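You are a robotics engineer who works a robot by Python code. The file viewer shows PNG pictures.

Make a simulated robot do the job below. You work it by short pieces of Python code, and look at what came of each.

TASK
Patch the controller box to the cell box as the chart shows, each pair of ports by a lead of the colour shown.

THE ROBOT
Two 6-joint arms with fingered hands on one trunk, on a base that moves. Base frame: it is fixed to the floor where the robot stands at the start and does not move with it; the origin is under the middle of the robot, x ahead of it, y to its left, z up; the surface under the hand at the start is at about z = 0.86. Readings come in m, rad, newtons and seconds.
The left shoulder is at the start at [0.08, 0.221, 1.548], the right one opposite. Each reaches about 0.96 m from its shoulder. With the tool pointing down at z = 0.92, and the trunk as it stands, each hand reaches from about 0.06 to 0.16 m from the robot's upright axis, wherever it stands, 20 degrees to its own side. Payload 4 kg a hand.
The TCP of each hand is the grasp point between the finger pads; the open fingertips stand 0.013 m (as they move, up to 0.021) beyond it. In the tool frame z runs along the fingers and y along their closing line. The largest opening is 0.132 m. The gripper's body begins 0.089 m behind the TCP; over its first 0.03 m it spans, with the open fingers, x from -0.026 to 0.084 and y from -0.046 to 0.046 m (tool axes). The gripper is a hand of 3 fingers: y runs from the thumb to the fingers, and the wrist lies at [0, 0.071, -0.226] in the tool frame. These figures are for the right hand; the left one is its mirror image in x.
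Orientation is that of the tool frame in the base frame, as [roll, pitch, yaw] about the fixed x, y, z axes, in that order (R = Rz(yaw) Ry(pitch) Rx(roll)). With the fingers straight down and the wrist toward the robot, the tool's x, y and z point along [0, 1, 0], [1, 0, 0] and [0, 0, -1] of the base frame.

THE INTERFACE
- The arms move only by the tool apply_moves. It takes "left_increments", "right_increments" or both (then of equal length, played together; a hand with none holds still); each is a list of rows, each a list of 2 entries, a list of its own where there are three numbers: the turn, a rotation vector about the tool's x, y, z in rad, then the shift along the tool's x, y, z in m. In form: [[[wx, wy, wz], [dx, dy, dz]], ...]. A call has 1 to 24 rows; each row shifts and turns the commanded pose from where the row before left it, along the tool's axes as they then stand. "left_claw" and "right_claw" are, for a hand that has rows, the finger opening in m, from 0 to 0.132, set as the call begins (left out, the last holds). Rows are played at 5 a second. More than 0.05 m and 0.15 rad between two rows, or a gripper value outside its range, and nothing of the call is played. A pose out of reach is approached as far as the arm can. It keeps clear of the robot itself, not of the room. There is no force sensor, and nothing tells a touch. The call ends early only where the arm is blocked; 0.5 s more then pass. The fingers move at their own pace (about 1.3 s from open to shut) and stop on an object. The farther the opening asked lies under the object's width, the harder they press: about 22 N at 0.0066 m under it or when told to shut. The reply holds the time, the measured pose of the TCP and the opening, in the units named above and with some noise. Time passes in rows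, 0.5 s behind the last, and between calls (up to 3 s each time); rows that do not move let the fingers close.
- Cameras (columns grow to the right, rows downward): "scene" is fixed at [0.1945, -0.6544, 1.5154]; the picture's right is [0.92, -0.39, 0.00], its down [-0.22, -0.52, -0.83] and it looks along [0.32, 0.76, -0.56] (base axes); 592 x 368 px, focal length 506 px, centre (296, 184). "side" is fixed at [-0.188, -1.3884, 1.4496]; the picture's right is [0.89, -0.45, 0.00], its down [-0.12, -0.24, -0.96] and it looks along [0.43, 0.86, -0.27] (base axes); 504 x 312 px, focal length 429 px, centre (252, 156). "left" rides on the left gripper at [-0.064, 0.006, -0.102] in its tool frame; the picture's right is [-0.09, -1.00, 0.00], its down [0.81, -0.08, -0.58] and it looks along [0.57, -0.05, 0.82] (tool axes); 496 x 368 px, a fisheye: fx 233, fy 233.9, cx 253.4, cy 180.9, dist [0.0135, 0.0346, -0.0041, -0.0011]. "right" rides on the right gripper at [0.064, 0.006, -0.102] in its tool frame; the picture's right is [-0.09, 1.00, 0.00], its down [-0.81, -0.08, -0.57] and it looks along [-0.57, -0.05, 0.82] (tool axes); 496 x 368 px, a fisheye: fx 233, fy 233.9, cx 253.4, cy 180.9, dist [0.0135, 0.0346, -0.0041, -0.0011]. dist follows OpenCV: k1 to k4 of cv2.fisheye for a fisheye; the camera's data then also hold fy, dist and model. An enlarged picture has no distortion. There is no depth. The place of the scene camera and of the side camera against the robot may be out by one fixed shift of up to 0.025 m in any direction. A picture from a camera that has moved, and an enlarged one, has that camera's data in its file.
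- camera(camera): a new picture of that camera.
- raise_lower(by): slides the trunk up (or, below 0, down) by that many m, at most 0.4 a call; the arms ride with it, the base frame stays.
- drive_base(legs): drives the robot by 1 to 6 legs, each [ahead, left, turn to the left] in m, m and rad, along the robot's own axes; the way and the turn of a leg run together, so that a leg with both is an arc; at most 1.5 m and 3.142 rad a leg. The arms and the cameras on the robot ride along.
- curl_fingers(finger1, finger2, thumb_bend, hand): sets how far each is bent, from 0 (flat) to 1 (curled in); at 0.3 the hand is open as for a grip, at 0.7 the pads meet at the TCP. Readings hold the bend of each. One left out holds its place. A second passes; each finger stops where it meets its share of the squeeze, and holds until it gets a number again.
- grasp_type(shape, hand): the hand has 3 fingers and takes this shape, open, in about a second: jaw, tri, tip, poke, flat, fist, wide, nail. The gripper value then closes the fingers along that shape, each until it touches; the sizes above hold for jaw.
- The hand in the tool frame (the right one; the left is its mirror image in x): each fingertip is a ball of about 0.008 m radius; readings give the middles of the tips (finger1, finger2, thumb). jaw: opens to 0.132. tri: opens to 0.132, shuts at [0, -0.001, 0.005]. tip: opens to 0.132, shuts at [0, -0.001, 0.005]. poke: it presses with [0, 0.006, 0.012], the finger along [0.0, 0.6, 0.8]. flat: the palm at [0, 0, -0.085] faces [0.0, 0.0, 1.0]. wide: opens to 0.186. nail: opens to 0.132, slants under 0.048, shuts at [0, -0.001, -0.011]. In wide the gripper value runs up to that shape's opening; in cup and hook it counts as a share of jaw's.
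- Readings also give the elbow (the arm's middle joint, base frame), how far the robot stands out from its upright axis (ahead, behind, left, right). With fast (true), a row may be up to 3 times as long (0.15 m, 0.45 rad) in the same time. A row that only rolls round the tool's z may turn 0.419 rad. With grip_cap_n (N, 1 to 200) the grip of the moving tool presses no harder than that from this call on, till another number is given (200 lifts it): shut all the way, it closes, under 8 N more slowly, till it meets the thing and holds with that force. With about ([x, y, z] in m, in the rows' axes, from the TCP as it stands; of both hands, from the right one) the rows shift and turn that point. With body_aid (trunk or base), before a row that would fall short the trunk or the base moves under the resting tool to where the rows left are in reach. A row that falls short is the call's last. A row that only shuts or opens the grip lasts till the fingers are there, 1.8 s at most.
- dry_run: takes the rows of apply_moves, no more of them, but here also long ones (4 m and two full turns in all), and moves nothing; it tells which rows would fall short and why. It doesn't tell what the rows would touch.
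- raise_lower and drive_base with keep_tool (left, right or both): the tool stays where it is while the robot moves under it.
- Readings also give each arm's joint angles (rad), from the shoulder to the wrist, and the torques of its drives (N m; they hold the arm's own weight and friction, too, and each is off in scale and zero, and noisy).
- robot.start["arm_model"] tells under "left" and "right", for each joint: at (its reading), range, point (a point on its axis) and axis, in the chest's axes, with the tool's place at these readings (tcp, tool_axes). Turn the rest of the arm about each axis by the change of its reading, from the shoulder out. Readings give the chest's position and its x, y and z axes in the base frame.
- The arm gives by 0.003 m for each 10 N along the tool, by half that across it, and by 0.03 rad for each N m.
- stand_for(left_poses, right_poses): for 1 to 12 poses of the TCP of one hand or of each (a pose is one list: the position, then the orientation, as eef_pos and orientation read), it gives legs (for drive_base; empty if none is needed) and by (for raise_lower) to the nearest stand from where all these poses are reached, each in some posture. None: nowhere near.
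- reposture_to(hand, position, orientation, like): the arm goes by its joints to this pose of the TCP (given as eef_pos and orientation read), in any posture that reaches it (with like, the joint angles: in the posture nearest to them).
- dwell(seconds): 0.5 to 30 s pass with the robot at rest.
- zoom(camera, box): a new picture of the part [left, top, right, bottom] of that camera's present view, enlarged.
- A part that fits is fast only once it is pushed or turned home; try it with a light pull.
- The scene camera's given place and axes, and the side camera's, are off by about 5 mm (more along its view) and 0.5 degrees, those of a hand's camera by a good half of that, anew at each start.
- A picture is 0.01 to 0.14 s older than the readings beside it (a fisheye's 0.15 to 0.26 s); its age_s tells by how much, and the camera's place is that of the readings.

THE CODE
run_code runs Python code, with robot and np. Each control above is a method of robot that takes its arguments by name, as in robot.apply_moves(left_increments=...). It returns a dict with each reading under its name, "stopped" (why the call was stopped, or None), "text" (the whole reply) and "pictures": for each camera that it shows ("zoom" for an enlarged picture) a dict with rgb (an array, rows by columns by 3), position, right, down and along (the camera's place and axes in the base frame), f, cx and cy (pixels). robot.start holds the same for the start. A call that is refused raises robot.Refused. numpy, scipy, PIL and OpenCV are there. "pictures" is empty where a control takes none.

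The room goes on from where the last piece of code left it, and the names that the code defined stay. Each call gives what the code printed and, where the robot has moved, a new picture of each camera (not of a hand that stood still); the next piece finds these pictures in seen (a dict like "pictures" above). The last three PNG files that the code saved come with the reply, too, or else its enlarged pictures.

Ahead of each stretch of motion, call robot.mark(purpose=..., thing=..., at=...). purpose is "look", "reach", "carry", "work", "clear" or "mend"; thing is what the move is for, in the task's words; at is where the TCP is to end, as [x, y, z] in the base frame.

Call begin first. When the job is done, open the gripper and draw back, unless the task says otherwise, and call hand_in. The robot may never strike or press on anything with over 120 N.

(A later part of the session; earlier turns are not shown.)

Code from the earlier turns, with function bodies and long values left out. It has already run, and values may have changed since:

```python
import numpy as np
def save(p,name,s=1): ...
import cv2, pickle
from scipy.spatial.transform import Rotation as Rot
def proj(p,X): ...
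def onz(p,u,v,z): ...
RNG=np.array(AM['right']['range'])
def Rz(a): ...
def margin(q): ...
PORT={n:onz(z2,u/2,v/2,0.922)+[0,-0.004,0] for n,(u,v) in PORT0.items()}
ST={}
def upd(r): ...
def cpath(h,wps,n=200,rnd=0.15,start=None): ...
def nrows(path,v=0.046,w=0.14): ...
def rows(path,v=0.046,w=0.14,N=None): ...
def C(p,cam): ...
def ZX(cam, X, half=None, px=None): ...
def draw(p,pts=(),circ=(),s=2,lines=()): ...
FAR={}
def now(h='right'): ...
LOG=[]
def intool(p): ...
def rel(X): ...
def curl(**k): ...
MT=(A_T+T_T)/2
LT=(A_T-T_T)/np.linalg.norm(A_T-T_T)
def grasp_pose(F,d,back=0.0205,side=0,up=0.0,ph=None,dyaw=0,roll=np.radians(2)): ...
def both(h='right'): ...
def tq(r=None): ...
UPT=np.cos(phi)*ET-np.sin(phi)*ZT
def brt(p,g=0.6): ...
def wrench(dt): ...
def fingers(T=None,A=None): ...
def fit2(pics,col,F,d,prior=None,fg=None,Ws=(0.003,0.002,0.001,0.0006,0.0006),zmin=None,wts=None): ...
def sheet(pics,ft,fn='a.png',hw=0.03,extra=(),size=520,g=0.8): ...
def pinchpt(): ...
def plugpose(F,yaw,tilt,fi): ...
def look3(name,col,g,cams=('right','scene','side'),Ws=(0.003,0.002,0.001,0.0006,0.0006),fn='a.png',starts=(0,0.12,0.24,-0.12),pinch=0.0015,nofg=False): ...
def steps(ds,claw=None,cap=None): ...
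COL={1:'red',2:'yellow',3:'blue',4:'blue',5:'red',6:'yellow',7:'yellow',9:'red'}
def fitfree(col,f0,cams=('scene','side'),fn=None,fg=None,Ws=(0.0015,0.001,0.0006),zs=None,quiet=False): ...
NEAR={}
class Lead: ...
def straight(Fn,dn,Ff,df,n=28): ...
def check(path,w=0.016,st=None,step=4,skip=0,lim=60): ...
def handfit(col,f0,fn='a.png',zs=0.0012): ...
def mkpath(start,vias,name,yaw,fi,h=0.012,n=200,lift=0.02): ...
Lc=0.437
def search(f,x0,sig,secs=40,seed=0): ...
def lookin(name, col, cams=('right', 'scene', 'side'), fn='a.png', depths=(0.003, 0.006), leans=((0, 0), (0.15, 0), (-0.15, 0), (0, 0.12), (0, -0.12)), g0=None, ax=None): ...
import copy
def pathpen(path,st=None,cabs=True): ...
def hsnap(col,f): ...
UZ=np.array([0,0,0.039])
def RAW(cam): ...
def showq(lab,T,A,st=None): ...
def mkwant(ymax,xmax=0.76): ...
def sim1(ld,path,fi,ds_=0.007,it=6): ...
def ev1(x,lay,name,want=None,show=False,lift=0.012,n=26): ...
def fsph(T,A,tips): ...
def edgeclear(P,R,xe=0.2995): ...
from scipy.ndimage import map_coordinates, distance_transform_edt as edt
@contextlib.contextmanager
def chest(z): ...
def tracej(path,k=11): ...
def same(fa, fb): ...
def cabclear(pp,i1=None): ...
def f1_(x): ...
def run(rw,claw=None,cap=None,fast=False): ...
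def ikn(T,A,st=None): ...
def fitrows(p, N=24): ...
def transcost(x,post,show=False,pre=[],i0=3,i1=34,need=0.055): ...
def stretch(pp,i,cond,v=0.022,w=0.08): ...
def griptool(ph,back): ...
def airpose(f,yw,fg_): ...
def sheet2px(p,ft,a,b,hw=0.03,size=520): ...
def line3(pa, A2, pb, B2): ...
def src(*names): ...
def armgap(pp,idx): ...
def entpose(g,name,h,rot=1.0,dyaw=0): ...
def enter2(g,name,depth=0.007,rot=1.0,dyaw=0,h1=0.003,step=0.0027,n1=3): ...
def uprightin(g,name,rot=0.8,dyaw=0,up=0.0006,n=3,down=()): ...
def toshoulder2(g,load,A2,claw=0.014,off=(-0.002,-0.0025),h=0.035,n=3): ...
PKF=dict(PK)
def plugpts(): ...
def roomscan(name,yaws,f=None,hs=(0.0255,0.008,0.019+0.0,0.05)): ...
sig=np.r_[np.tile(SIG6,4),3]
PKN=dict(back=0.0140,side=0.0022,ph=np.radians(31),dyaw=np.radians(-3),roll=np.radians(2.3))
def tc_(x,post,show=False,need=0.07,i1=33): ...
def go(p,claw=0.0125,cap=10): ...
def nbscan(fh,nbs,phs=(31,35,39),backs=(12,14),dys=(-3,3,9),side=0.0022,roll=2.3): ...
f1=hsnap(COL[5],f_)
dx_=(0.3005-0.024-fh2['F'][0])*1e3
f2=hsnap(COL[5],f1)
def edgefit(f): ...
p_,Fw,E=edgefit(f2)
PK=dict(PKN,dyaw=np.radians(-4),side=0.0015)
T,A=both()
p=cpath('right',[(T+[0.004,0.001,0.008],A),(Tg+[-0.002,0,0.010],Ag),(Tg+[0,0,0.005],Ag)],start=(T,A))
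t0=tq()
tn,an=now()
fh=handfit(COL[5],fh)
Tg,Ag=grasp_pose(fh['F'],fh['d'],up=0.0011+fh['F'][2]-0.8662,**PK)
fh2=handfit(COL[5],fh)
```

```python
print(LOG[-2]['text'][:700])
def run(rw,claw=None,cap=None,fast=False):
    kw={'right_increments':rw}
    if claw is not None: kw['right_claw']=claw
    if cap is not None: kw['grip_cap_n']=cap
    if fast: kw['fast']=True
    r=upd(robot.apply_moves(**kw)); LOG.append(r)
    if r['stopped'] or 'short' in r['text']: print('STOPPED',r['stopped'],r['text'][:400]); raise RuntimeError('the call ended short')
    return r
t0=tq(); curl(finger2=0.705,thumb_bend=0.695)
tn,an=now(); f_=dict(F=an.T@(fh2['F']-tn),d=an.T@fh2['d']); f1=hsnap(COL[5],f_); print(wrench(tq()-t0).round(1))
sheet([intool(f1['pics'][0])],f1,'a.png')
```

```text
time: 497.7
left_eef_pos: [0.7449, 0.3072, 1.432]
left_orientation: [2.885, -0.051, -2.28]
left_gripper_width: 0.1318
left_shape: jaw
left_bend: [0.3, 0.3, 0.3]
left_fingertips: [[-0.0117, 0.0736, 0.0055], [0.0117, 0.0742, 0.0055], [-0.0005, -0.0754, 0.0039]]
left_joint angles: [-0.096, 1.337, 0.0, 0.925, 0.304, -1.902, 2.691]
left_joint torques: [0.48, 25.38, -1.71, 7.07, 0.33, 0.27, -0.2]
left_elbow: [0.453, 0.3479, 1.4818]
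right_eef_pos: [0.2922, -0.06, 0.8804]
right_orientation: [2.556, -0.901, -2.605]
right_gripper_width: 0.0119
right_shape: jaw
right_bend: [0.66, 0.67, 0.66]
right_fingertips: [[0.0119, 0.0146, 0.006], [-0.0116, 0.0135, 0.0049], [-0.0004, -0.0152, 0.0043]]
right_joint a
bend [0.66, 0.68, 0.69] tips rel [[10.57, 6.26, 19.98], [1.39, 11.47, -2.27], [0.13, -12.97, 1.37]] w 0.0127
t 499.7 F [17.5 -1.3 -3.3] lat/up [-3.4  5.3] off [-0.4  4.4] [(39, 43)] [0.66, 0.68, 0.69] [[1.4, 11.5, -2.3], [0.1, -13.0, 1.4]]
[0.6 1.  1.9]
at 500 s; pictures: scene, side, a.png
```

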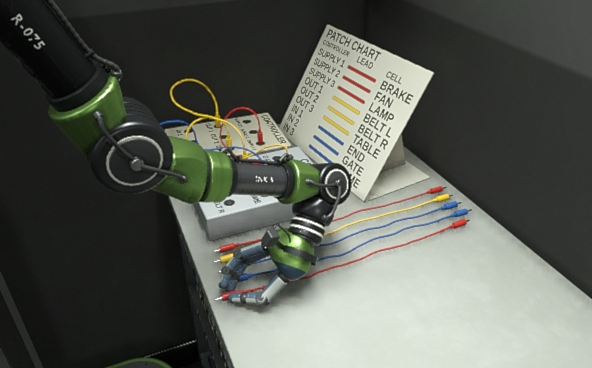

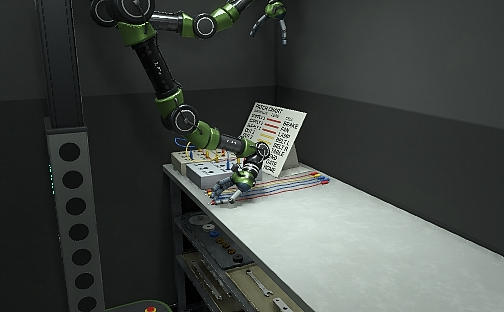

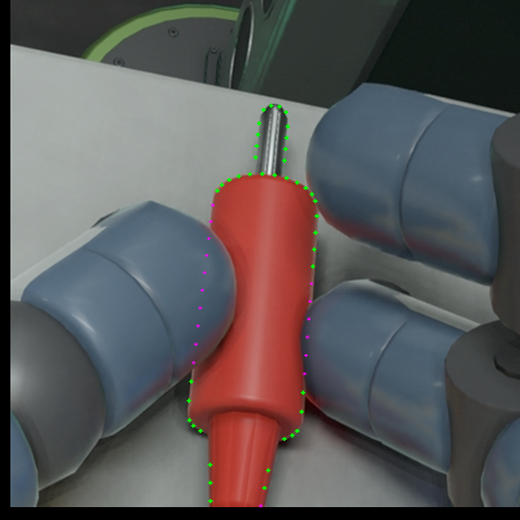

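```python
print(LOG[-3]['text'][700:1800]); print(RNG[5], np.array(ST['right_joint angles']).round(3))
T,A=both()
for dx in (0,-0.02,-0.047):
    for dz_ in (-0.003,0.002,0.01): showq('%.3f %.3f'%(dx,dz_),T+[dx,0,dz_],A)
```

```text
ngles: [-0.077, 0.12, 0.0, 1.143, -0.517, -2.014, -2.122]
right_joint torques: [1.74, 8.55, -1.25, 6.33, -0.2, -0.44, -0.08]
right_elbow: [0.1595, -0.0496, 1.1615]
right hand out of reach, approached as far as the arm can: row 1 (row 1: joint 5 at its end (1 is at the shoulder); short by 0.005 m and 0.0 rad)
right joints allow a turn about the tool's z of: [0.0, -1.047]
trunk travel left (down, up): [-0.784, 0.056]
robot x, y, heading: [-0.0011, 0.1626, 0.002]
stands out: [0.832, 0.29, 0.299, 0.298]
chest position: [0.0051, 0.1655, 1.5322]
chest axes: [[1.0, 0.0011, -0.0033], [-0.0011, 1.0, 0.0001], [0.0033, -0.0001, 1.0]]
[-2.0071  2.0071] [-0.096  0.278  0.     0.92  -0.52  -1.944 -2.107]
0.000 -0.003           F [-0.09  0.31  0.85  2.62  1.91  1.05] m0.09 b0.25  N [-0.09  0.31  0.85 -0.52 -1.91 -2.09] m0.09 b0.25
0.000 0.002            F [-0.09  0.3   0.89  2.62  1.93  1.04] m0.07 b0.24  N [-0.09  0.3   0.89 -0.52 -1.93 -2.11] m0.07 b0.24
0.000 0.010            F [-0.09  0.28  0.94  2.61  1.96  1.02] m0.05 b0.24  N [-0.09  0.28  0.94 -0.53 -1.96 -2.12] m0.05 b0.24
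-0.020 -0.003          F [-0.09  0.24  0.96  2.62  1.94  1.03] m0.06 b0.22  N [-0.09  0.24  0.96 -0.52 -1.94 -2.11] m0.06 b0.22
-0.020 0.002           F [-0.09  0.23  0.99  2.62  1.96  1.02] m0.05 b0.22  N [-0.09  0.23  0.99 -0.53 -1.96 -2.12] m0.05 b0.22
-0.020 0.010           F [-0.09  0.21  1.03  2.61  1.99  1.01] m0.02 b0.21  N [-0.09  0.21  1.03 -0.53 -1.99 -2.14] m0.02 b0.21
-0.047 -0.003          F [-0.1   0.15  1.08  2.62  1.97  1.02] m0.03 b0.19  N [-0.1   0.15  1.08 -0.52 -1.97 -2.12] m0.03 b0.19
-0.047 0.002           F [-0.1   0.14  1.1   2.61  1.99  1.01] m0.02 b0.19  N [-0.1   0.14  1.1  -0.53 -1.99 -2.13] m0.02 b0.19
-0.047 0.010           F [-0.1   0.13  1.14  2.61  2.01  1.  ] m-0.01 b0.18  N [-0.1   0.13  1.14 -0.53 -2.01 -2.15] m-0.01 b0.18
at 500 s; pictures: none, as the robot has not moved
```

```python
robot.mark(purpose='carry',thing='red lead: near plug to BRAKE',at=plugpose(PORT['BRAKE']+[0,0,0.0255],15,0,f1)[0].tolist())
T,A=both(); Fw=fh2['F']; R_=Rz(np.radians(7)); F2=np.array([0.2783,Fw[1]-0.005,Fw[2]+0.001]); T2=F2+R_@(T-Fw); A2=R_@A; showq('end',T2,A2)
p=cpath('right',[(T+[-0.003,0,0.0015],A),(T2,A2)],start=(T,A)); rw=rows(p,v=0.011,w=0.05); print(len(rw)); run(rw)
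f2=hsnap(COL[5],f1); same(f1,f2); print(wrench(tq()-t0).round(1),ST['right_eef_pos'])
p_,Fw,E=edgefit(f2); print(Fw); save(draw(brt(p_,0.8),lines=[np.array([[0.3018,y,0.86] for y in Fw[1]+np.array([-0.1,0.1])])])[200:800,200:800],'a.png')
```

```text
end                    F [-0.15  0.13  1.11  2.57  1.95  0.95] m0.06 b0.19  N [-0.15  0.13  1.11 -0.57 -1.95 -2.19] m0.06 b0.19
6
t 501.4 F [16.  -2.5 -3.4] lat/up [-3.   1.3] off [0.8 3.4] [(32, 42)] [0.66, 0.69, 0.68] [[0.4, 11.2, -2.0], [0.1, -13.0, 1.4]]
moved in view: face [-1.2  0.8] tail [-0.9  0.3]
[3.2 0.9 1.8] [0.295, -0.061, 0.8772]
[311.8 309.4 311.6 309.  306.4 303.8 303.8 288.8 290.  311.8 306.8 305.8 307.2 308.  303.2 303.  302.8 306.4 305.8 303.4] [ 0.  0. 22. 22. 21. 23. 24.  2.  4.  3.  3.  3.  8.  3.  5.  8.  5.  5.  6.  5.]
[ 0.2789 -0.0612  0.8649]
at 501 s; pictures: scene, right, side, a.png
```

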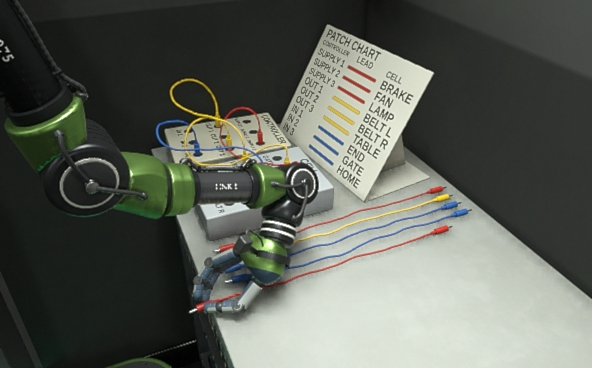

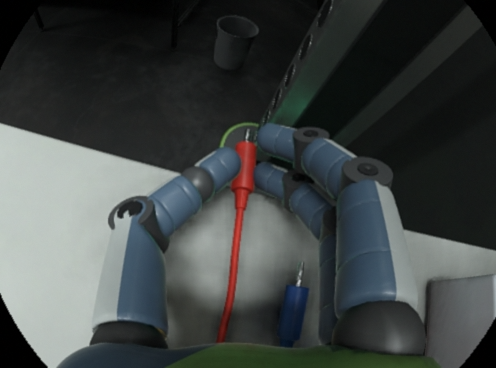

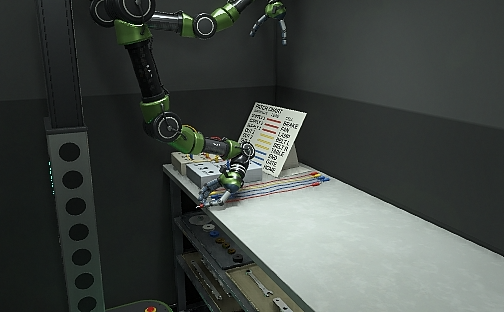

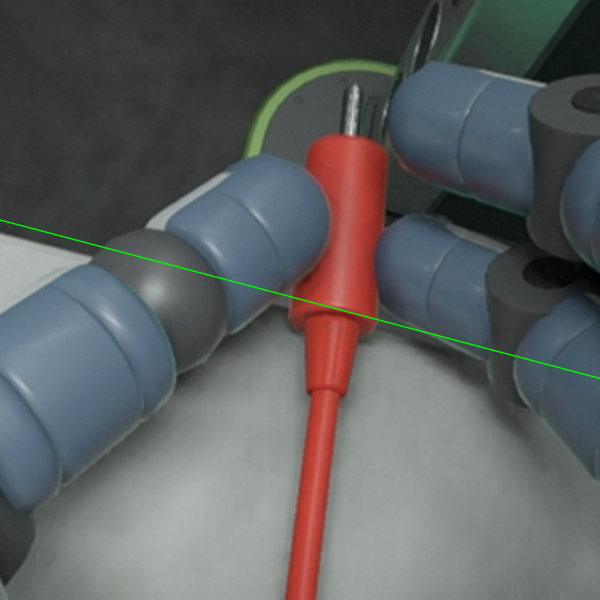

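```python
def sinkgrip(f,sink=0.0027,fwd=0.002,droll=3.7):
    T,A=both(); d=A@f['d']; dh=np.array([d[0],d[1],0]); dh/=np.linalg.norm(dh); R_=Rot.from_rotvec(dh*np.radians(droll)).as_matrix(); m=T+A@MT
    lat=(f['F']-f['d']*((f['F']-MT)@f['d'])-MT)@LT
    A2=R_@A; T2=m+fwd*dh-[0,0,sink]+A@LT*lat*0.7-A2@MT; showq('sunk',T2,A2); print('lat %.1f'%(lat*1e3))
    return rows(cpath('right',[(T2,A2)],start=(T,A)),N=2)
t0=tq(); run([[[0,0,0],[0,0,0]]]+sinkgrip(f2),claw=0.0125,cap=10); print(wrench(tq()-t0).round(1),ST['right_eef_pos'])
def freesnap(col,f,zc=None):
    robot.camera(camera='right'); tn,an=now(); Fw,dw=tn+an@f['F'],an@f['d']; pcs=[C(ZX('right',Fw-0.012*dw,px=50),'right')]
    ft=fit2(pcs,col,Fw,dw,lambda F,d:[(F[2]-0.025*d[2]-(zc or 0.8654))/0.0005,(d[2]+0.03)/0.05],fingers(tn,an),(0.004,0.003,0.002,0.001,0.0006)); g_=dict(F=an.T@(ft['F']-tn),d=an.T@ft['d'])
    m,L=pinchpt(); e=m-g_['F']; print('F',ft['F'],'dz %.3f'%ft['d'][2],ft['inl'],'back %.1f'%(-e@g_['d']*1e3),'off',((e-g_['d']*(e@g_['d']))@np.c_[LT,UPT]*1e3).round(1),rel(ST['right_fingertips'])[1:].round(1).tolist()); sheet(pcs,ft,'a.png'); return g_
f3=freesnap(COL[5],f2)
```

```text
sunk                   F [-0.17  0.14  1.08  2.53  1.96  0.99] m0.05 b0.19  N [-0.17  0.14  1.08 -0.61 -1.96 -2.15] m0.05 b0.19
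lat -1.6
[-0.2 -0.2 -0.1] [0.292, -0.0617, 0.8744]
F [ 0.2781 -0.0617  0.8632] dz -0.111 [(47, 56)] back 14.9 off [0.7 2.5] [[0.7, 16.2, 0.6], [-0.4, -16.4, 0.4]]
at 503 s; pictures: scene, right, side, a.png
```

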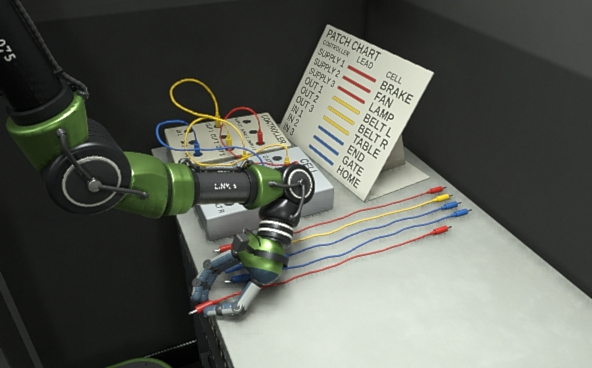

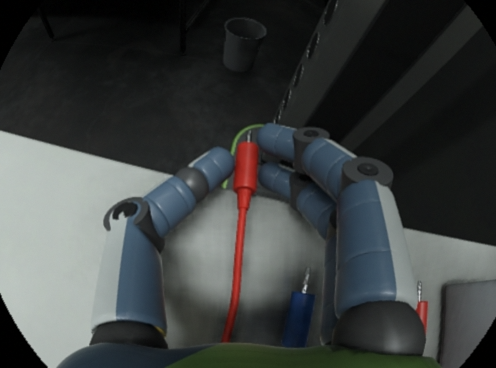

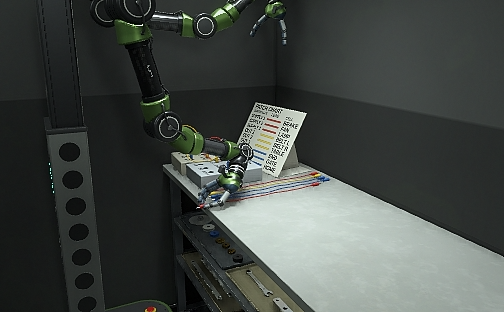

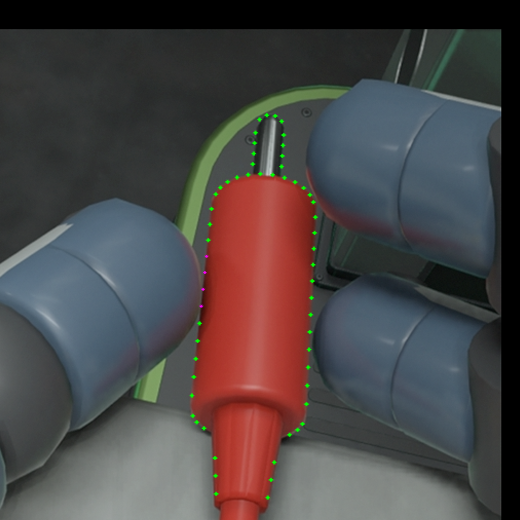

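```python
tn,an=now(); Fw,dw=tn+an@f3['F'],an@f3['d']; pcs=[C(ZX(k,Fw-0.012*dw),k) for k in('scene','side')]
ft=fit2(pcs,COL[5],Fw+[0,0,0.001],dw,None,fingers(tn,an),(0.002,0.001,0.0006)); print(ft['F'],ft['d'],ft['inl']); sheet(pcs,ft,'b.png')
for sk in (0.0015,0.002,0.0025):
    c=edgeclear(*fsph(tn-[0,0,sk],an,np.array(ST['right_fingertips'])*1e3),0.3025); print(sk,[(c[i*42:i*42+42].min()*1e3).round(1) for i in range(3)])
```

```text
[ 0.277  -0.0617  0.8647] [-0.9914 -0.0559 -0.118 ] [(13, 32), (16, 39)]
0.0015 [np.float64(24.5), np.float64(3.1), np.float64(0.4)]
0.002 [np.float64(24.2), np.float64(2.8), np.float64(-0.1)]
0.0025 [np.float64(23.8), np.float64(2.5), np.float64(-0.6)]
at 503 s; pictures: b.png
```

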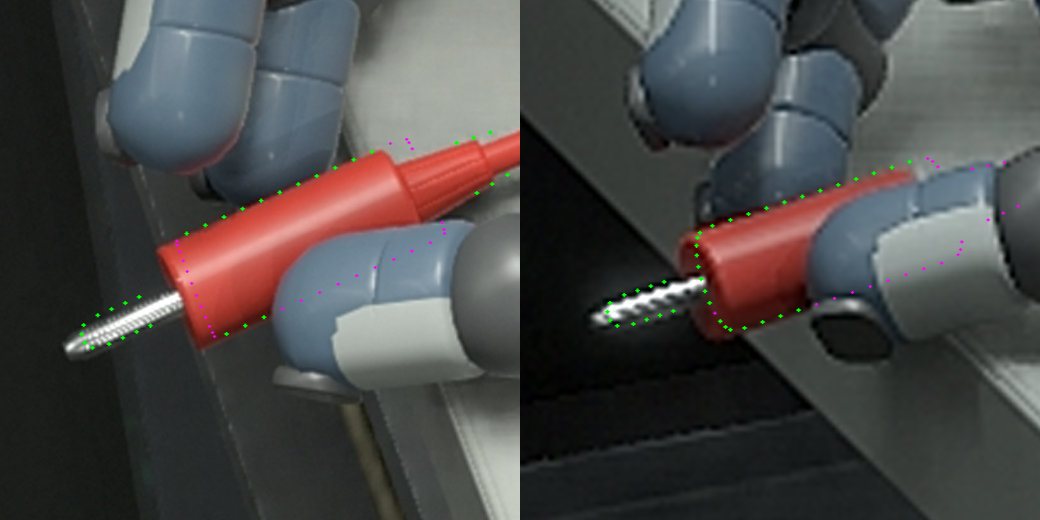

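```python
f3c=dict(F=f3['F'],d=f3['d']); run(sinkgrip(f3c,sink=0.0019,fwd=0.0006,droll=2.0)); print(wrench(tq()-t0).round(1),ST['right_eef_pos'])
curl(finger2=0.705,thumb_bend=0.695); print(wrench(tq()-t0).round(1)); f4=freesnap(COL[5],f3)
```

```text
sunk                   F [-0.18  0.14  1.06  2.51  1.96  1.02] m0.05 b0.19  N [-0.18  0.14  1.06 -0.63 -1.96 -2.12] m0.05 b0.19
lat -0.8
[-0.3 -0.5 -0.2] [0.2915, -0.061, 0.8735]
bend [0.66, 0.68, 0.7] tips rel [[10.57, 6.26, 19.98], [0.85, 12.84, -0.93], [1.49, -11.97, 0.11]] w 0.0127
[-0.1  0.1  0.1]
F [ 0.277  -0.061   0.8625] dz -0.135 [(39, 45)] back 13.4 off [0.5 0.9] [[0.8, 12.8, -0.9], [1.5, -12.0, 0.1]]
at 504 s; pictures: scene, side, a.png
```

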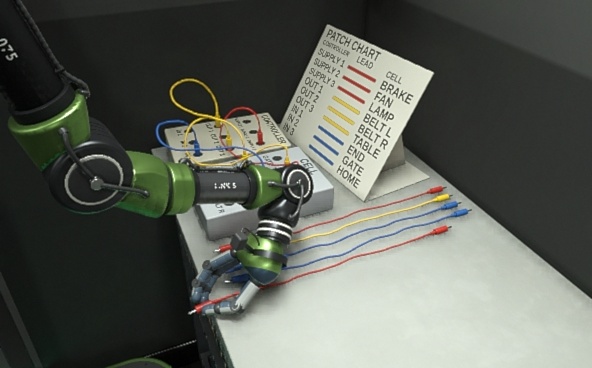

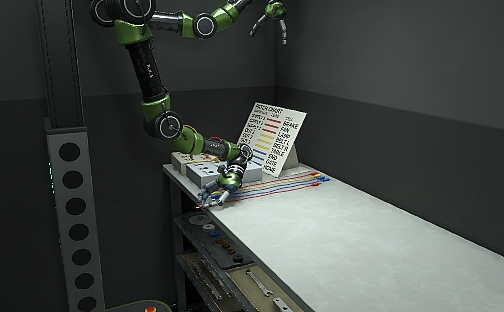

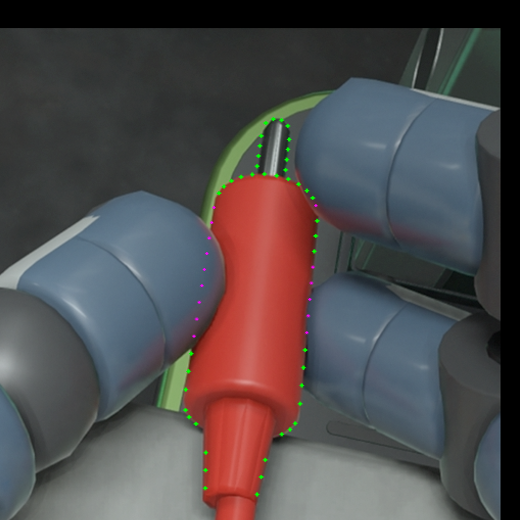

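```python
FAR[5]=fitfree(COL[5],dict(F=onz(C(RAW('scene'),'scene'),446,229,0.866),d=np.array([1.,0,0])),fn='a.png')
start=both(); fi=dict(F=f4['F'],d=f4['d']); print(rel(fi['F']),np.degrees([fi['d']@LT,fi['d']@UPT]))
Fn=start[0]+start[1]@fi['F']+[0,0,0.002]; dn=start[1]@fi['d']
lay=Lead(straight(Fn,dn,FAR[5]['F'],FAR[5]['d']),Lg=0.11,wp=0.3,mu=0.5,L=Lc)
want=mkwant(-0.088,0.76)
x0=np.r_[0.25,-0.30,0.89,-3,84,3, 0.29,-0.16,0.89,7,66,-44, 0.43,-0.02,1.01,18,48,-26, 0.465,0.22,1.04,19,50,-50, 15]
Xs=ev1(x0,lay,'BRAKE',want,show=True,lift=0.004)
def ev1b(x,lay,name,want,show=False,lift=0.004):
    v=x[:-1].reshape(-1,6); ex=300*np.maximum(0,0.235-v[:,0]).sum()+300*max(0,1.03-v[-1,2])+0.2*max(0,v[-1,4]-55)
    return ev1(x,lay,name,want,show,lift) if show else ev1(x,lay,name,want,False,lift)+ex
x5=search(lambda x:ev1b(x,lay,'BRAKE',want),x0,sig,secs=80)
Xs=ev1b(x5,lay,'BRAKE',want,show=True)
```

```text
('scene', 'side') F [ 0.7846 -0.0513  0.8665] yaw 1.8 dz -0.009 [(53, 60), (51, 60)]
[14.54 -0.16 -1.61] [-0.2514 -1.4287]
cost 54.2 pen 0.0 land 8.9 rows 29 far [ 0.713 -0.092  0.866] yaw -30
 Mp [ 7 12 13 13 15 18 16 14 13 12 11  7  1 -1 -1  0  0 -1 -1  2  5  5  5  5  4 -1 -5] 
 My [  0   7  10  13  15  15   2  -5  -8 -10 -12 -16 -19 -22 -24 -27 -30 -31 -31 -32 -33 -34 -34 -35 -34 -31 -28] 
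 ax [  41  -18  -17  -16  -14   -9   25   32   33   33   32   32   34   35   36   39   41   42   43   44   47   52   57   61   62   60 -110]
[[  0.25  -0.3    0.89  -3.    84.     3.  ]
 [  0.29  -0.16   0.89   7.    66.   -44.  ]
 [  0.43  -0.02   1.01  18.    48.   -26.  ]
 [  0.46   0.22   1.04  19.    50.   -50.  ]] 15.0
evals 261 cost 46.5
cost 46.5 pen 0.0 land 0.0 rows 27 far [ 0.712 -0.095  0.866] yaw -61
 Mp [ 7  9  7  5  4  6 11 12 10  8  5  2  1  0 -1 -1 -2  0  6  8 10 11 12 14 14 12 20] 
 My [  0   8  12  16  19  21  -1  -9 -14 -17 -19 -21 -22 -24 -27 -29 -30 -31 -32 -39 -41 -37 -35 -32 -27 -19 -11] 
 ax [  41  -21  -21  -22  -21  -17   27   34   35   36   35   34   34   35   38   40   42   43   43   42   48   55   59   61   60   55 -112]
[[  0.25  -0.3    0.88 -18.97  95.36  -5.88]
 [  0.34  -0.15   0.92 -12.94  61.9  -31.4 ]
 [  0.44   0.01   1.    10.03  51.28 -31.96]
 [  0.47   0.28   1.03  23.66  50.   -53.2 ]] 9.0
at 504 s; pictures: a.png
```

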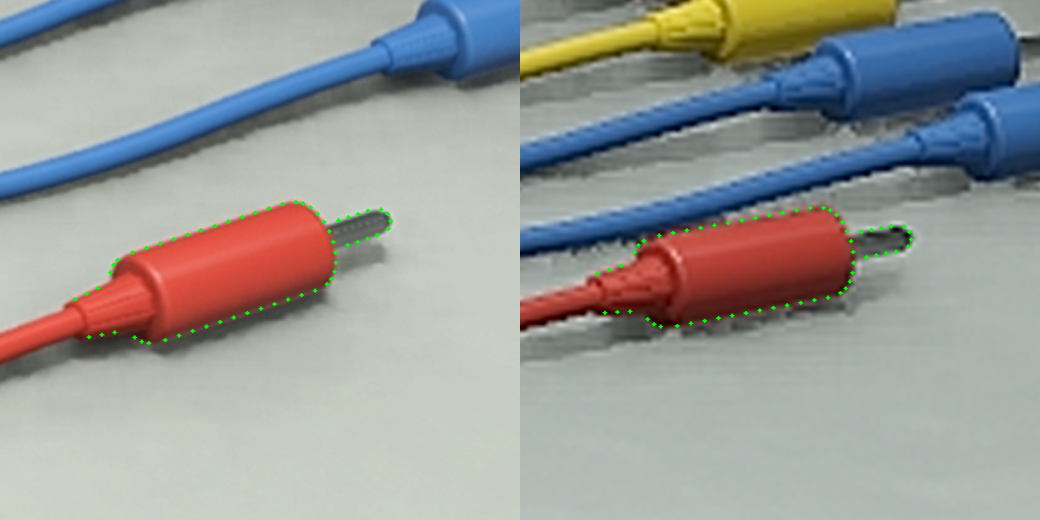

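```python
x5=np.r_[0.25,-0.30,0.885,-12,90,-5, 0.33,-0.15,0.91,-8,62,-33, 0.44,0.01,1.005,10,51,-32, 0.472,0.275,1.045,20,50,-53, 10]
Xs=ev1b(x5,lay,'BRAKE',want,show=True)
pp=mkpath(start,x5[:-1].reshape(-1,6),'BRAKE',x5[-1],fi,lift=0.004); print(check(pp,w=0.012)); print(cabclear(pp)[::8].round(0)); tracej(pp,14)
print([round(float(margin(ikn(*pp[i]))),3) for i in range(0,30,2)])
print([(edgeclear(*fsph(*pp[i],np.array(ST['right_fingertips'])*1e3),0.3025).min()*1e3).round(1) for i in range(0,100,4)])
```

```text
cost 48.6 pen 0.0 land 0.0 rows 27 far [ 0.708 -0.096  0.866] yaw -67
 Mp [ 7 11 10  9  9 12 13 12 10  7  4  2  1  1  0  1  0  2  8 13 14 15 15 16 17 23 25] 
 My [  0   8  12  15  18  19  -1 -10 -14 -17 -19 -21 -23 -25 -27 -30 -31 -31 -33 -42 -44 -39 -35 -31 -25 -15 -11] 
 ax [  41  -20  -19  -19  -18  -13   28   34   36   36   36   35   35   36   38   40   42   43   42   40   47   55   59   61   60   58 -111]
[[  0.25  -0.3    0.88 -12.    90.    -5.  ]
 [  0.33  -0.15   0.91  -8.    62.   -33.  ]
 [  0.44   0.01   1.    10.    51.   -32.  ]
 [  0.47   0.28   1.04  20.    50.   -53.  ]] 10.0
margin (0.04, 0, 5) body 0.12 dq 0.10 rows 30 qend [-0.82 -0.02  1.71 -0.89 -1.53 -1.25] {'cell': (22, 'B0', 199), 'table': (0, 'A0', 0), 'cab8': (-1, 'T1', 199), 'cab9': (42, 'A0', 199), 'cab7': (23, 'A0', 199), 'cab6': (33, 'A1', 199)}
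[ 62. 115. 173. 232. 290. 328. 327. 329. 326. 302. 272. 228. 186. 145. 107.  62.  22.  20.  38.  26.  19.  21.  29.  21.  10.]
0 [ 0.292 -0.061  0.873] z [-0.85 -0.06 -0.52] W [0.47 0.02 1.01]
15 [ 0.282 -0.156  0.884] z [-0.88 -0.   -0.48] W [ 0.47 -0.09  1.01]
30 [ 0.271 -0.255  0.89 ] z [-0.9   0.05 -0.43] W [ 0.47 -0.2   1.01]
45 [ 0.28  -0.275  0.899] z [-0.85  0.17 -0.5 ] W [ 0.47 -0.25  1.04]
61 [ 0.308 -0.218  0.911] z [-0.67  0.35 -0.66] W [ 0.46 -0.24  1.09]
76 [ 0.334 -0.165  0.923] z [-0.45  0.52 -0.73] W [ 0.43 -0.22  1.13]
91 [ 0.382 -0.093  0.964] z [-0.38  0.53 -0.76] W [ 0.46 -0.16  1.18]
107 [ 0.436 -0.014  1.011] z [-0.31  0.54 -0.78] W [ 0.48 -0.09  1.23]
122 [0.453 0.08  1.03 ] z [-0.23  0.62 -0.75] W [ 0.48 -0.01  1.25]
137 [0.464 0.178 1.044] z [-0.14  0.7  -0.7 ] W [0.46 0.06 1.25]
153 [0.472 0.254 1.051] z [-0.04  0.72 -0.69] W [0.44 0.13 1.25]
168 [0.468 0.23  1.031] z [ 0.11  0.53 -0.84] W [0.4  0.16 1.25]
183 [0.464 0.206 1.01 ] z [ 0.27  0.3  -0.92] W [0.36 0.2  1.22]
199 [0.461 0.188 0.962] z [ 0.39  0.11 -0.92] W [0.34 0.22 1.16]
[0.043, 0.039, 0.05, 0.063, 0.076, 0.09, 0.105, 0.121, 0.137, 0.154, 0.172, 0.189, 0.207, 0.226, 0.244]
[np.float64(1.6), np.float64(7.4), np.float64(9.1), np.float64(11.2), np.float64(13.6), np.float64(16.0), np.float64(18.4), np.float64(20.7), np.float64(23.0), np.float64(25.2), np.float64(26.8), np.float64(27.6), np.float64(28.3), np.float64(29.8), np.float64(30.7), np.float64(32.6), np.float64(35.1), np.float64(37.7), np.float64(40.3), np.float64(42.9), np.float64(51.7), np.float64(63.4), np.float64(75.1), np.float64(86.8), np.float64(98.6)]
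at 504 s; pictures: none, as the robot has not moved
```

```python
def ev1c(x,lay,name,want,show=False,lift=0.004,n=28):
    v=x[:-1].reshape(-1,6); pp=mkpath(start,v,name,x[-1],fi,n=n,lift=lift); pen=pathpen(pp)+300*np.maximum(0,0.235-v[:,0]).sum()+300*max(0,1.025-v[-1,2])
    if pen>40 and not show: return 150+pen
    ld=copy.deepcopy(lay); m,Xs=sim1(ld,pp+[plugpose(PORT[name],x[-1],0,fi)],fi); Fe=ld.X[-1]; d=Fe-ld.X[-2]; yw=np.degrees(np.arctan2(d[1],d[0])); land=want(Fe,yw)
    c=np.mean((m[:,0]**2+0.7*m[:,1]**2)**4)**0.125+pen+land+0.3*nrows(pp)
    if show:
        print('cost %.1f pen %.1f land %.1f rows %d'%(c,pen,land,nrows(pp)),'far',Fe.round(3),'yaw %.0f'%yw); print(' Mp',m[:,0].round(0).astype(int),'\n My',m[:,1].round(0).astype(int),'\n ax',m[:,2].round(0).astype(int)); print(v.round(3),x[-1].round(0)); return Xs
    return c
want=mkwant(-0.08,0.76)
x0=np.r_[0.25,-0.30,0.885,-8,88,-5, 0.33,-0.15,0.90,0,62,-38, 0.44,0.0,1.01,15,52,-30, 0.465,0.25,1.04,30,72,-45, 10]
Xs=ev1c(x0,lay,'BRAKE',want,show=True)
x5=search(lambda x:ev1c(x,lay,'BRAKE',want),x0,sig,secs=110)
Xs=ev1c(x5,lay,'BRAKE',want,show=True)
```

```text
cost 40.3 pen 0.2 land 7.3 rows 30 far [ 0.718 -0.093  0.866] yaw -34
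 Mp [ 7 11 11 11 12 15 13 11  8  6  2 -1 -2 -2 -2 -3 -4 -3  1  4  5  5  6  6  7  8  8  3 -1] 
 My [  0   8  12  15  17  18  -2 -10 -14 -17 -19 -20 -22 -24 -27 -28 -29 -30 -29 -30 -30 -30 -31 -31 -31 -32 -31 -29 -27] 
 ax [  41  -19  -18  -18  -16  -11   28   34   36   36   35   35   34   35   36   36   34   33   31   31   37   43   49   53   57   60   61   59 -111]
[[  0.25   -0.3     0.885  -8.     88.     -5.   ]
 [  0.33   -0.15    0.9     0.     62.    -38.   ]
 [  0.44    0.      1.01   15.     52.    -30.   ]
 [  0.465   0.25    1.04   30.     72.    -45.   ]] 10.0
evals 352 cost 33.6
cost 33.6 pen 0.0 land 0.0 rows 32 far [ 0.712 -0.101  0.866] yaw -61
 Mp [ 7 15 19 22 24 19 13 10  6  3  1  3  7  7  3 -1 -5 -5 -2  1  3  5  7  8  9 11 12 12 20] 
 My [  0   6   8   9  10   4  -8 -14 -17 -19 -20 -23 -25 -28 -30 -30 -30 -29 -29 -30 -31 -30 -30 -30 -30 -30 -28 -21 -14] 
 ax [  41  -15  -10   -6    0   31   45   45   44   42   40   40   42   44   43   41   39   36   32   30   34   41   47   52   56   59   60   56 -112]
[[  0.259  -0.311   0.897   8.64   68.775  15.689]
 [  0.349  -0.128   0.879  -1.837  50.953 -39.85 ]
 [  0.456  -0.027   0.997  -1.474  36.496 -22.766]
 [  0.476   0.254   1.047  45.123  72.423 -39.432]] 12.0
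at 504 s; pictures: none, as the robot has not moved
```

```python
x5=np.r_[0.255,-0.305,0.89,0,80,3, 0.34,-0.14,0.895,-1,56,-39, 0.447,-0.012,1.005,8,45,-27, 0.474,0.258,1.047,38,72,-42, 12]
Xs=ev1c(x5,lay,'BRAKE',want,show=True)
pp=mkpath(start,x5[:-1].reshape(-1,6),'BRAKE',x5[-1],fi,lift=0.004); print(check(pp,w=0.012)); print(cabclear(pp)[::8].round(0))
print([round(float(margin(ikn(*pp[i]))),3) for i in range(0,30,2)]); ec=[(edgeclear(*fsph(*pp[i],np.array(ST['right_fingertips'])*1e3),0.3025).min()*1e3).round(1) for i in range(0,100,4)]; print(np.array(ec))
print(np.array([(t+a@(fi['F']+0.0135*fi['d']))[2] for t,a in pp[:100:5]]).round(3))
assert min(ec[1:])>3
i_=stretch(pp,0,lambda T:(T[:,1]>-0.17)&(np.arange(len(T))>45),v=0.026)
f5_=hsnap(COL[5],f4); same(f4 if 'pics' in f4 else dict(f4,pics=f5_['pics']),f5_); sheet([intool(f5_['pics'][0])],f5_,'a.png')
```

```text
cost 33.9 pen 0.0 land 0.0 rows 31 far [ 0.706 -0.105  0.866] yaw -66
 Mp [ 7 13 14 15 17 20 14 12  9  6  3  1  2  3  2 -1 -4 -3  1  4  6  8 10 11 12 14 16 20 23] 
 My [  0   7  10  12  14  15  -4 -11 -15 -17 -19 -21 -23 -26 -28 -30 -30 -30 -30 -31 -32 -31 -31 -30 -29 -29 -26 -19 -14] 
 ax [  41  -17  -15  -14  -11   -5   35   39   39   39   38   37   37   39   40   39   37   35   31   30   35   43   49   53   57   60   60   58 -111]
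[[  0.255  -0.305   0.89    0.     80.      3.   ]
 [  0.34   -0.14    0.895  -1.     56.    -39.   ]
 [  0.447  -0.012   1.005   8.     45.    -27.   ]
 [  0.474   0.258   1.047  38.     72.    -42.   ]] 12.0
margin (0.04, 0, 5) body 0.12 dq 0.11 rows 34 qend [-0.81 -0.03  1.72 -0.89 -1.5  -1.28] {'cell': (22, 'B0', 199), 'table': (0, 'A0', 0), 'cab8': (0, 'T1', 199), 'cab9': (43, 'A0', 199), 'cab7': (23, 'A0', 199), 'cab6': (34, 'A1', 199)}
[ 62. 121. 184. 247. 311. 326. 333. 337. 312. 285. 237. 192. 153. 111.  59.  18.  32.  36.  31.  27.  28.  30.  27.  19.  10.]
[0.043, 0.043, 0.06, 0.08, 0.101, 0.123, 0.146, 0.171, 0.196, 0.222, 0.249, 0.275, 0.302, 0.329, 0.356]
[  1.6   8.3  11.3  14.3  17.4  20.7  24.1  27.6  31.1  30.9  29.6  28.3  26.5  26.1  26.4  26.7  27.1  27.6  28.3  41.7  58.5  75.3  92.1 108.9 125.8]
[0.861 0.868 0.871 0.875 0.878 0.882 0.885 0.887 0.886 0.886 0.885 0.885 0.885 0.886 0.887 0.896 0.916 0.936 0.957 0.977]
at 69 [0.3362, -0.168, 0.9078] 22 rows
t 509.4 F [14.6 -0.3 -1.7] lat/up [-2.3  0.8] off [-0.1  1.6] [(35, 45)] [0.66, 0.68, 0.69] [[0.8, 12.8, -0.9], [0.1, -12.5, 0.3]]
moved in view: face [-0.1 -0. ] tail [0.5 0.7]
at 509 s; pictures: scene, right, side, a.png
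```

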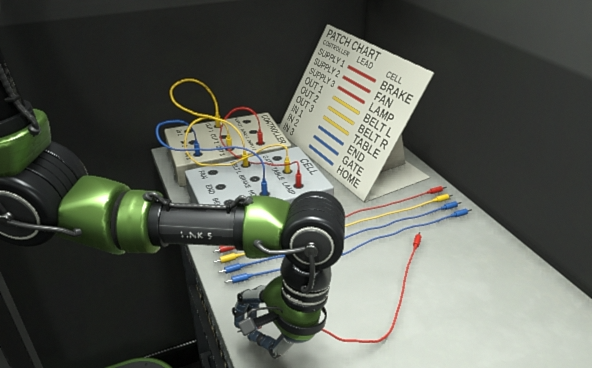

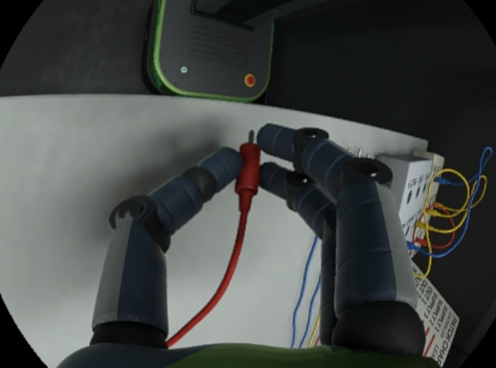

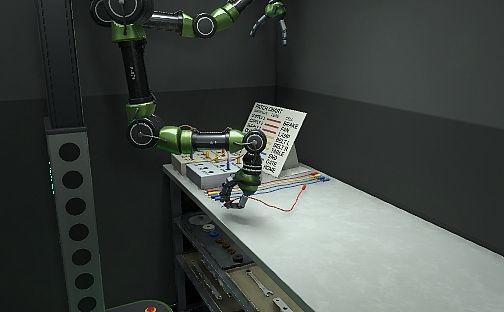

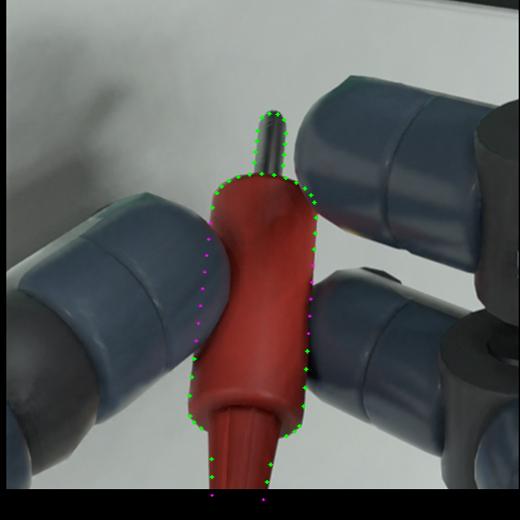

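```python
jmax=int(np.argmax([t[1] for t,a in pp])); print(jmax,pp[jmax][0])
i_=stretch(pp,i_,lambda T:np.arange(len(T))>=jmax-2,v=0.026)
f6_=hsnap(COL[5],f5_); same(f5_,f6_); sheet([intool(f6_['pics'][0])],f6_,'a.png')
```

```text
137 [0.4798 0.2401 1.0505]
at 135 [0.4793, 0.2329, 1.0485] 20 rows
t 513.9 F [13.8 -0.3 -1.1] lat/up [-1.4  0.2] off [0.2 0.8] [(37, 45)] [0.66, 0.68, 0.69] [[0.8, 12.8, -0.9], [0.1, -12.5, 0.3]]
moved in view: face [0.1 0.2] tail [-0.3  0.2]
at 514 s; pictures: scene, right, side, a.png
```

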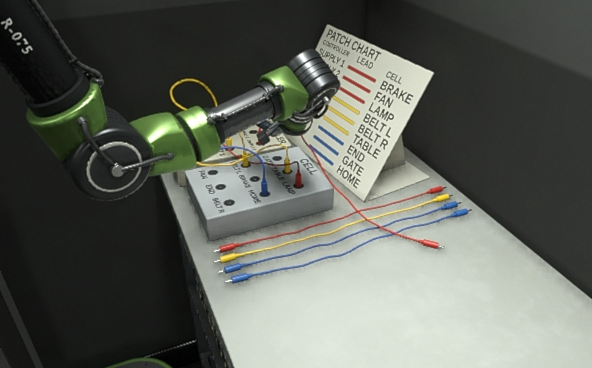

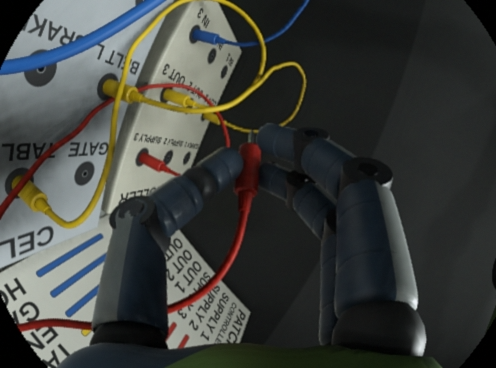

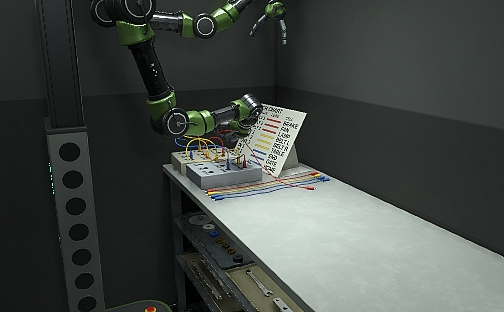

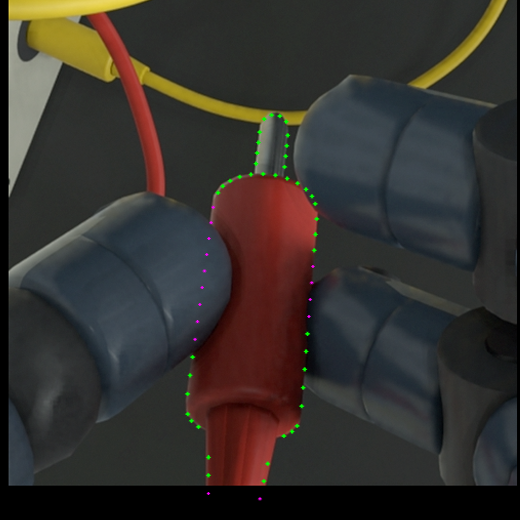

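```python
def farfit(k,u,v,yaw):
    a_=np.radians(yaw); FAR[k]=fitfree(COL[k],dict(F=onz(C(RAW('scene'),'scene'),u,v,0.866),d=np.array([np.cos(a_),np.sin(a_),0])),fn='a.png'); return FAR[k]
f=farfit(5,438,246,-47)
Tg,Ag=grasp_pose(f['F'],f['d'],**PKF)
for z in (1.36,1.39,1.42): 
    with chest(z): showq('pick %.2f'%z,Tg,Ag)
print(np.linalg.norm(f['F']-0.039*f['d']-PORT['BRAKE']-UZ))
```

```text
('scene', 'side') F [ 0.737  -0.0889  0.8665] yaw -46.1 dz -0.005 [(48, 60), (42, 60)]
pick 1.36              F [-0.15  0.26  1.41  2.93  0.73 -1.28] m-0.06 b0.23  N [-0.15  0.26  1.41 -0.21 -0.73  1.86] m1.06 b0.23
pick 1.39              F [-0.15  0.27  1.31  2.9   0.64 -1.25] m-0.04 b0.23  N [-0.15  0.27  1.31 -0.24 -0.64  1.9 ] m0.96 b0.23
pick 1.42              F [-0.15  0.28  1.21  2.87  0.55 -1.2 ] m-0.01 b0.24  N [-0.15  0.28  1.21 -0.27 -0.55  1.94] m0.86 b0.24
0.36138373200279483
at 514 s; pictures: a.png
```

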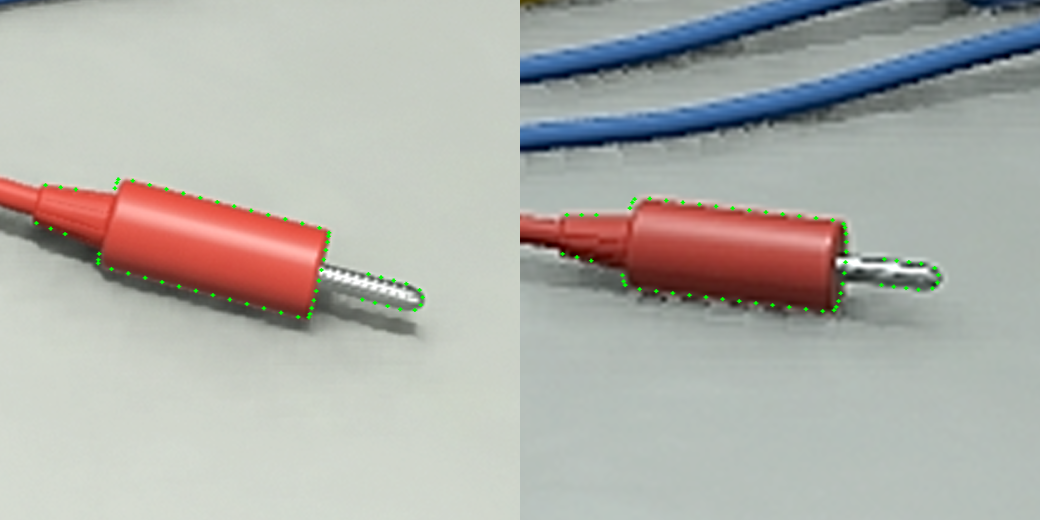

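```python
i_=stretch(pp,i_,lambda T:T[:,1]>9,v=0.022,w=0.09)
g=look3('BRAKE',COL[5],dict(F=f6_['F'],d=f6_['d']))
```

```text
at 199 [0.4615, 0.188, 0.9626] 19 rows
right 6 discs [-0.4 -2.1 -1.   3.9  1.5  1.6] rms 0.3
scores [np.float32(61.7), np.float32(61.9), np.float32(61.9), np.float32(61.8)]
BRAKE tip-port [-2.2  -2.19 10.42] lean deg [-4.4 -2.3] [(26, 32), (26, 32), (26, 40)] sd [0.04 0.05 0.06] | in hand [13.74 -0.38 -0.51] [-1.4  3.4] pinch over face 13.1 off [0.6 1.5] hand-read [-1.1 -1.3 -2.2]
at 518 s; pictures: scene, right, side, a.png
```

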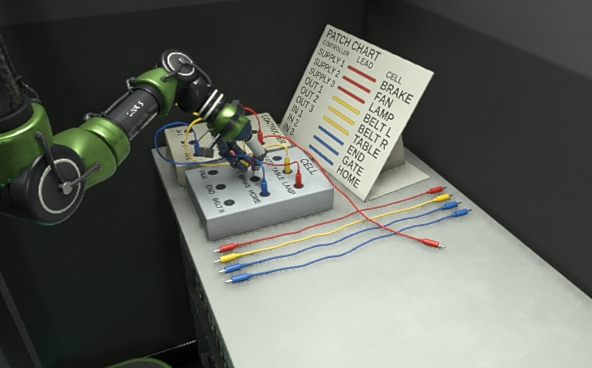

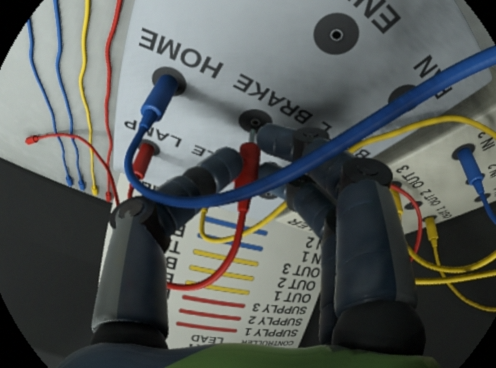

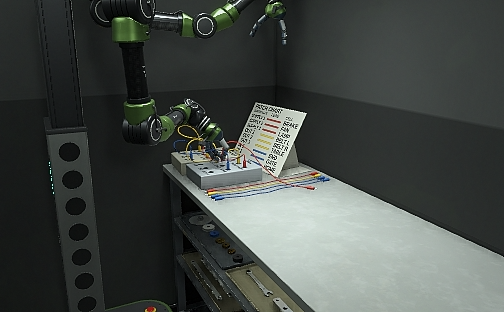

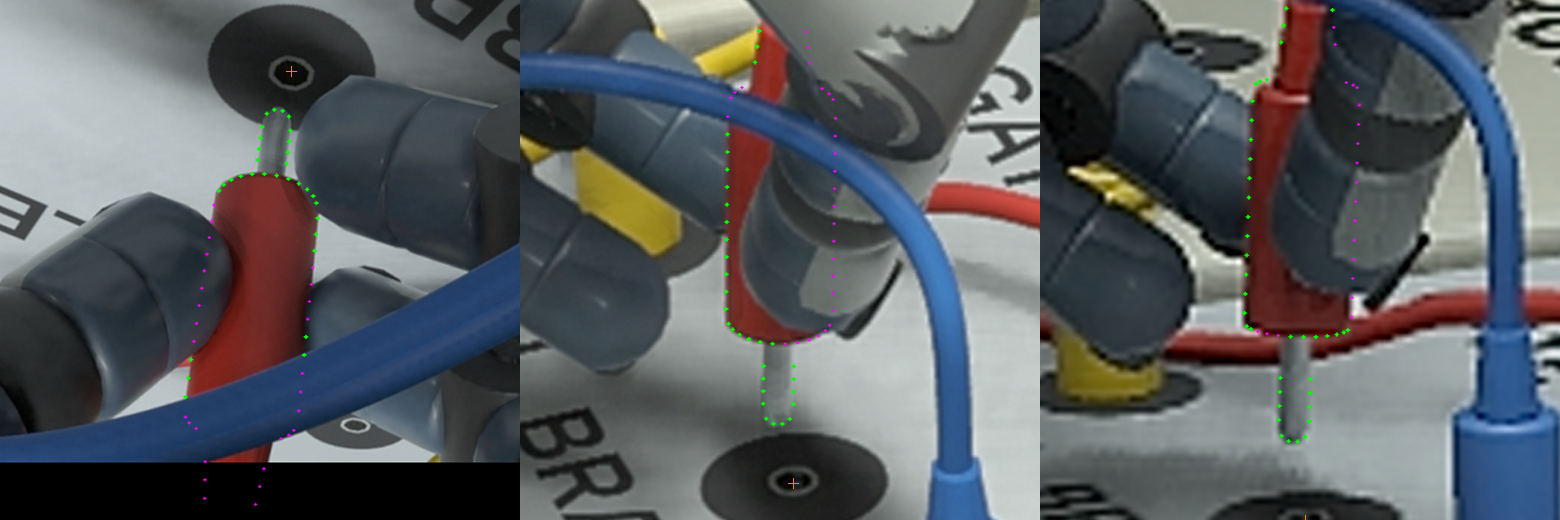

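```python
robot.mark(purpose='work',thing='red lead: plug into BRAKE',at=entpose(g,'BRAKE',-0.0085)[0].tolist())
t0=tq(); enter2(g,'BRAKE',0.0085); w=wrench(tq()-t0); print(w.round(1))
g1=lookin('BRAKE',COL[5])
```

```text
[-1.7  0.4  6.2]
right 7 discs [ 1.3 -2.3 -0.5  0.7  0.9  1.2] rms 0.44
BRAKE gap 9.1 lean [-1.  -1.9] [(25, 37), (14, 18), (22, 32)] score 75 pinch over face 12.6 off [0.6 1.6] tips [[0.8, 12.8, -0.9], [0.4, -11.6, 1.3]] [0.66, 0.68, 0.69]
at 521 s; pictures: scene, right, side, a.png
```

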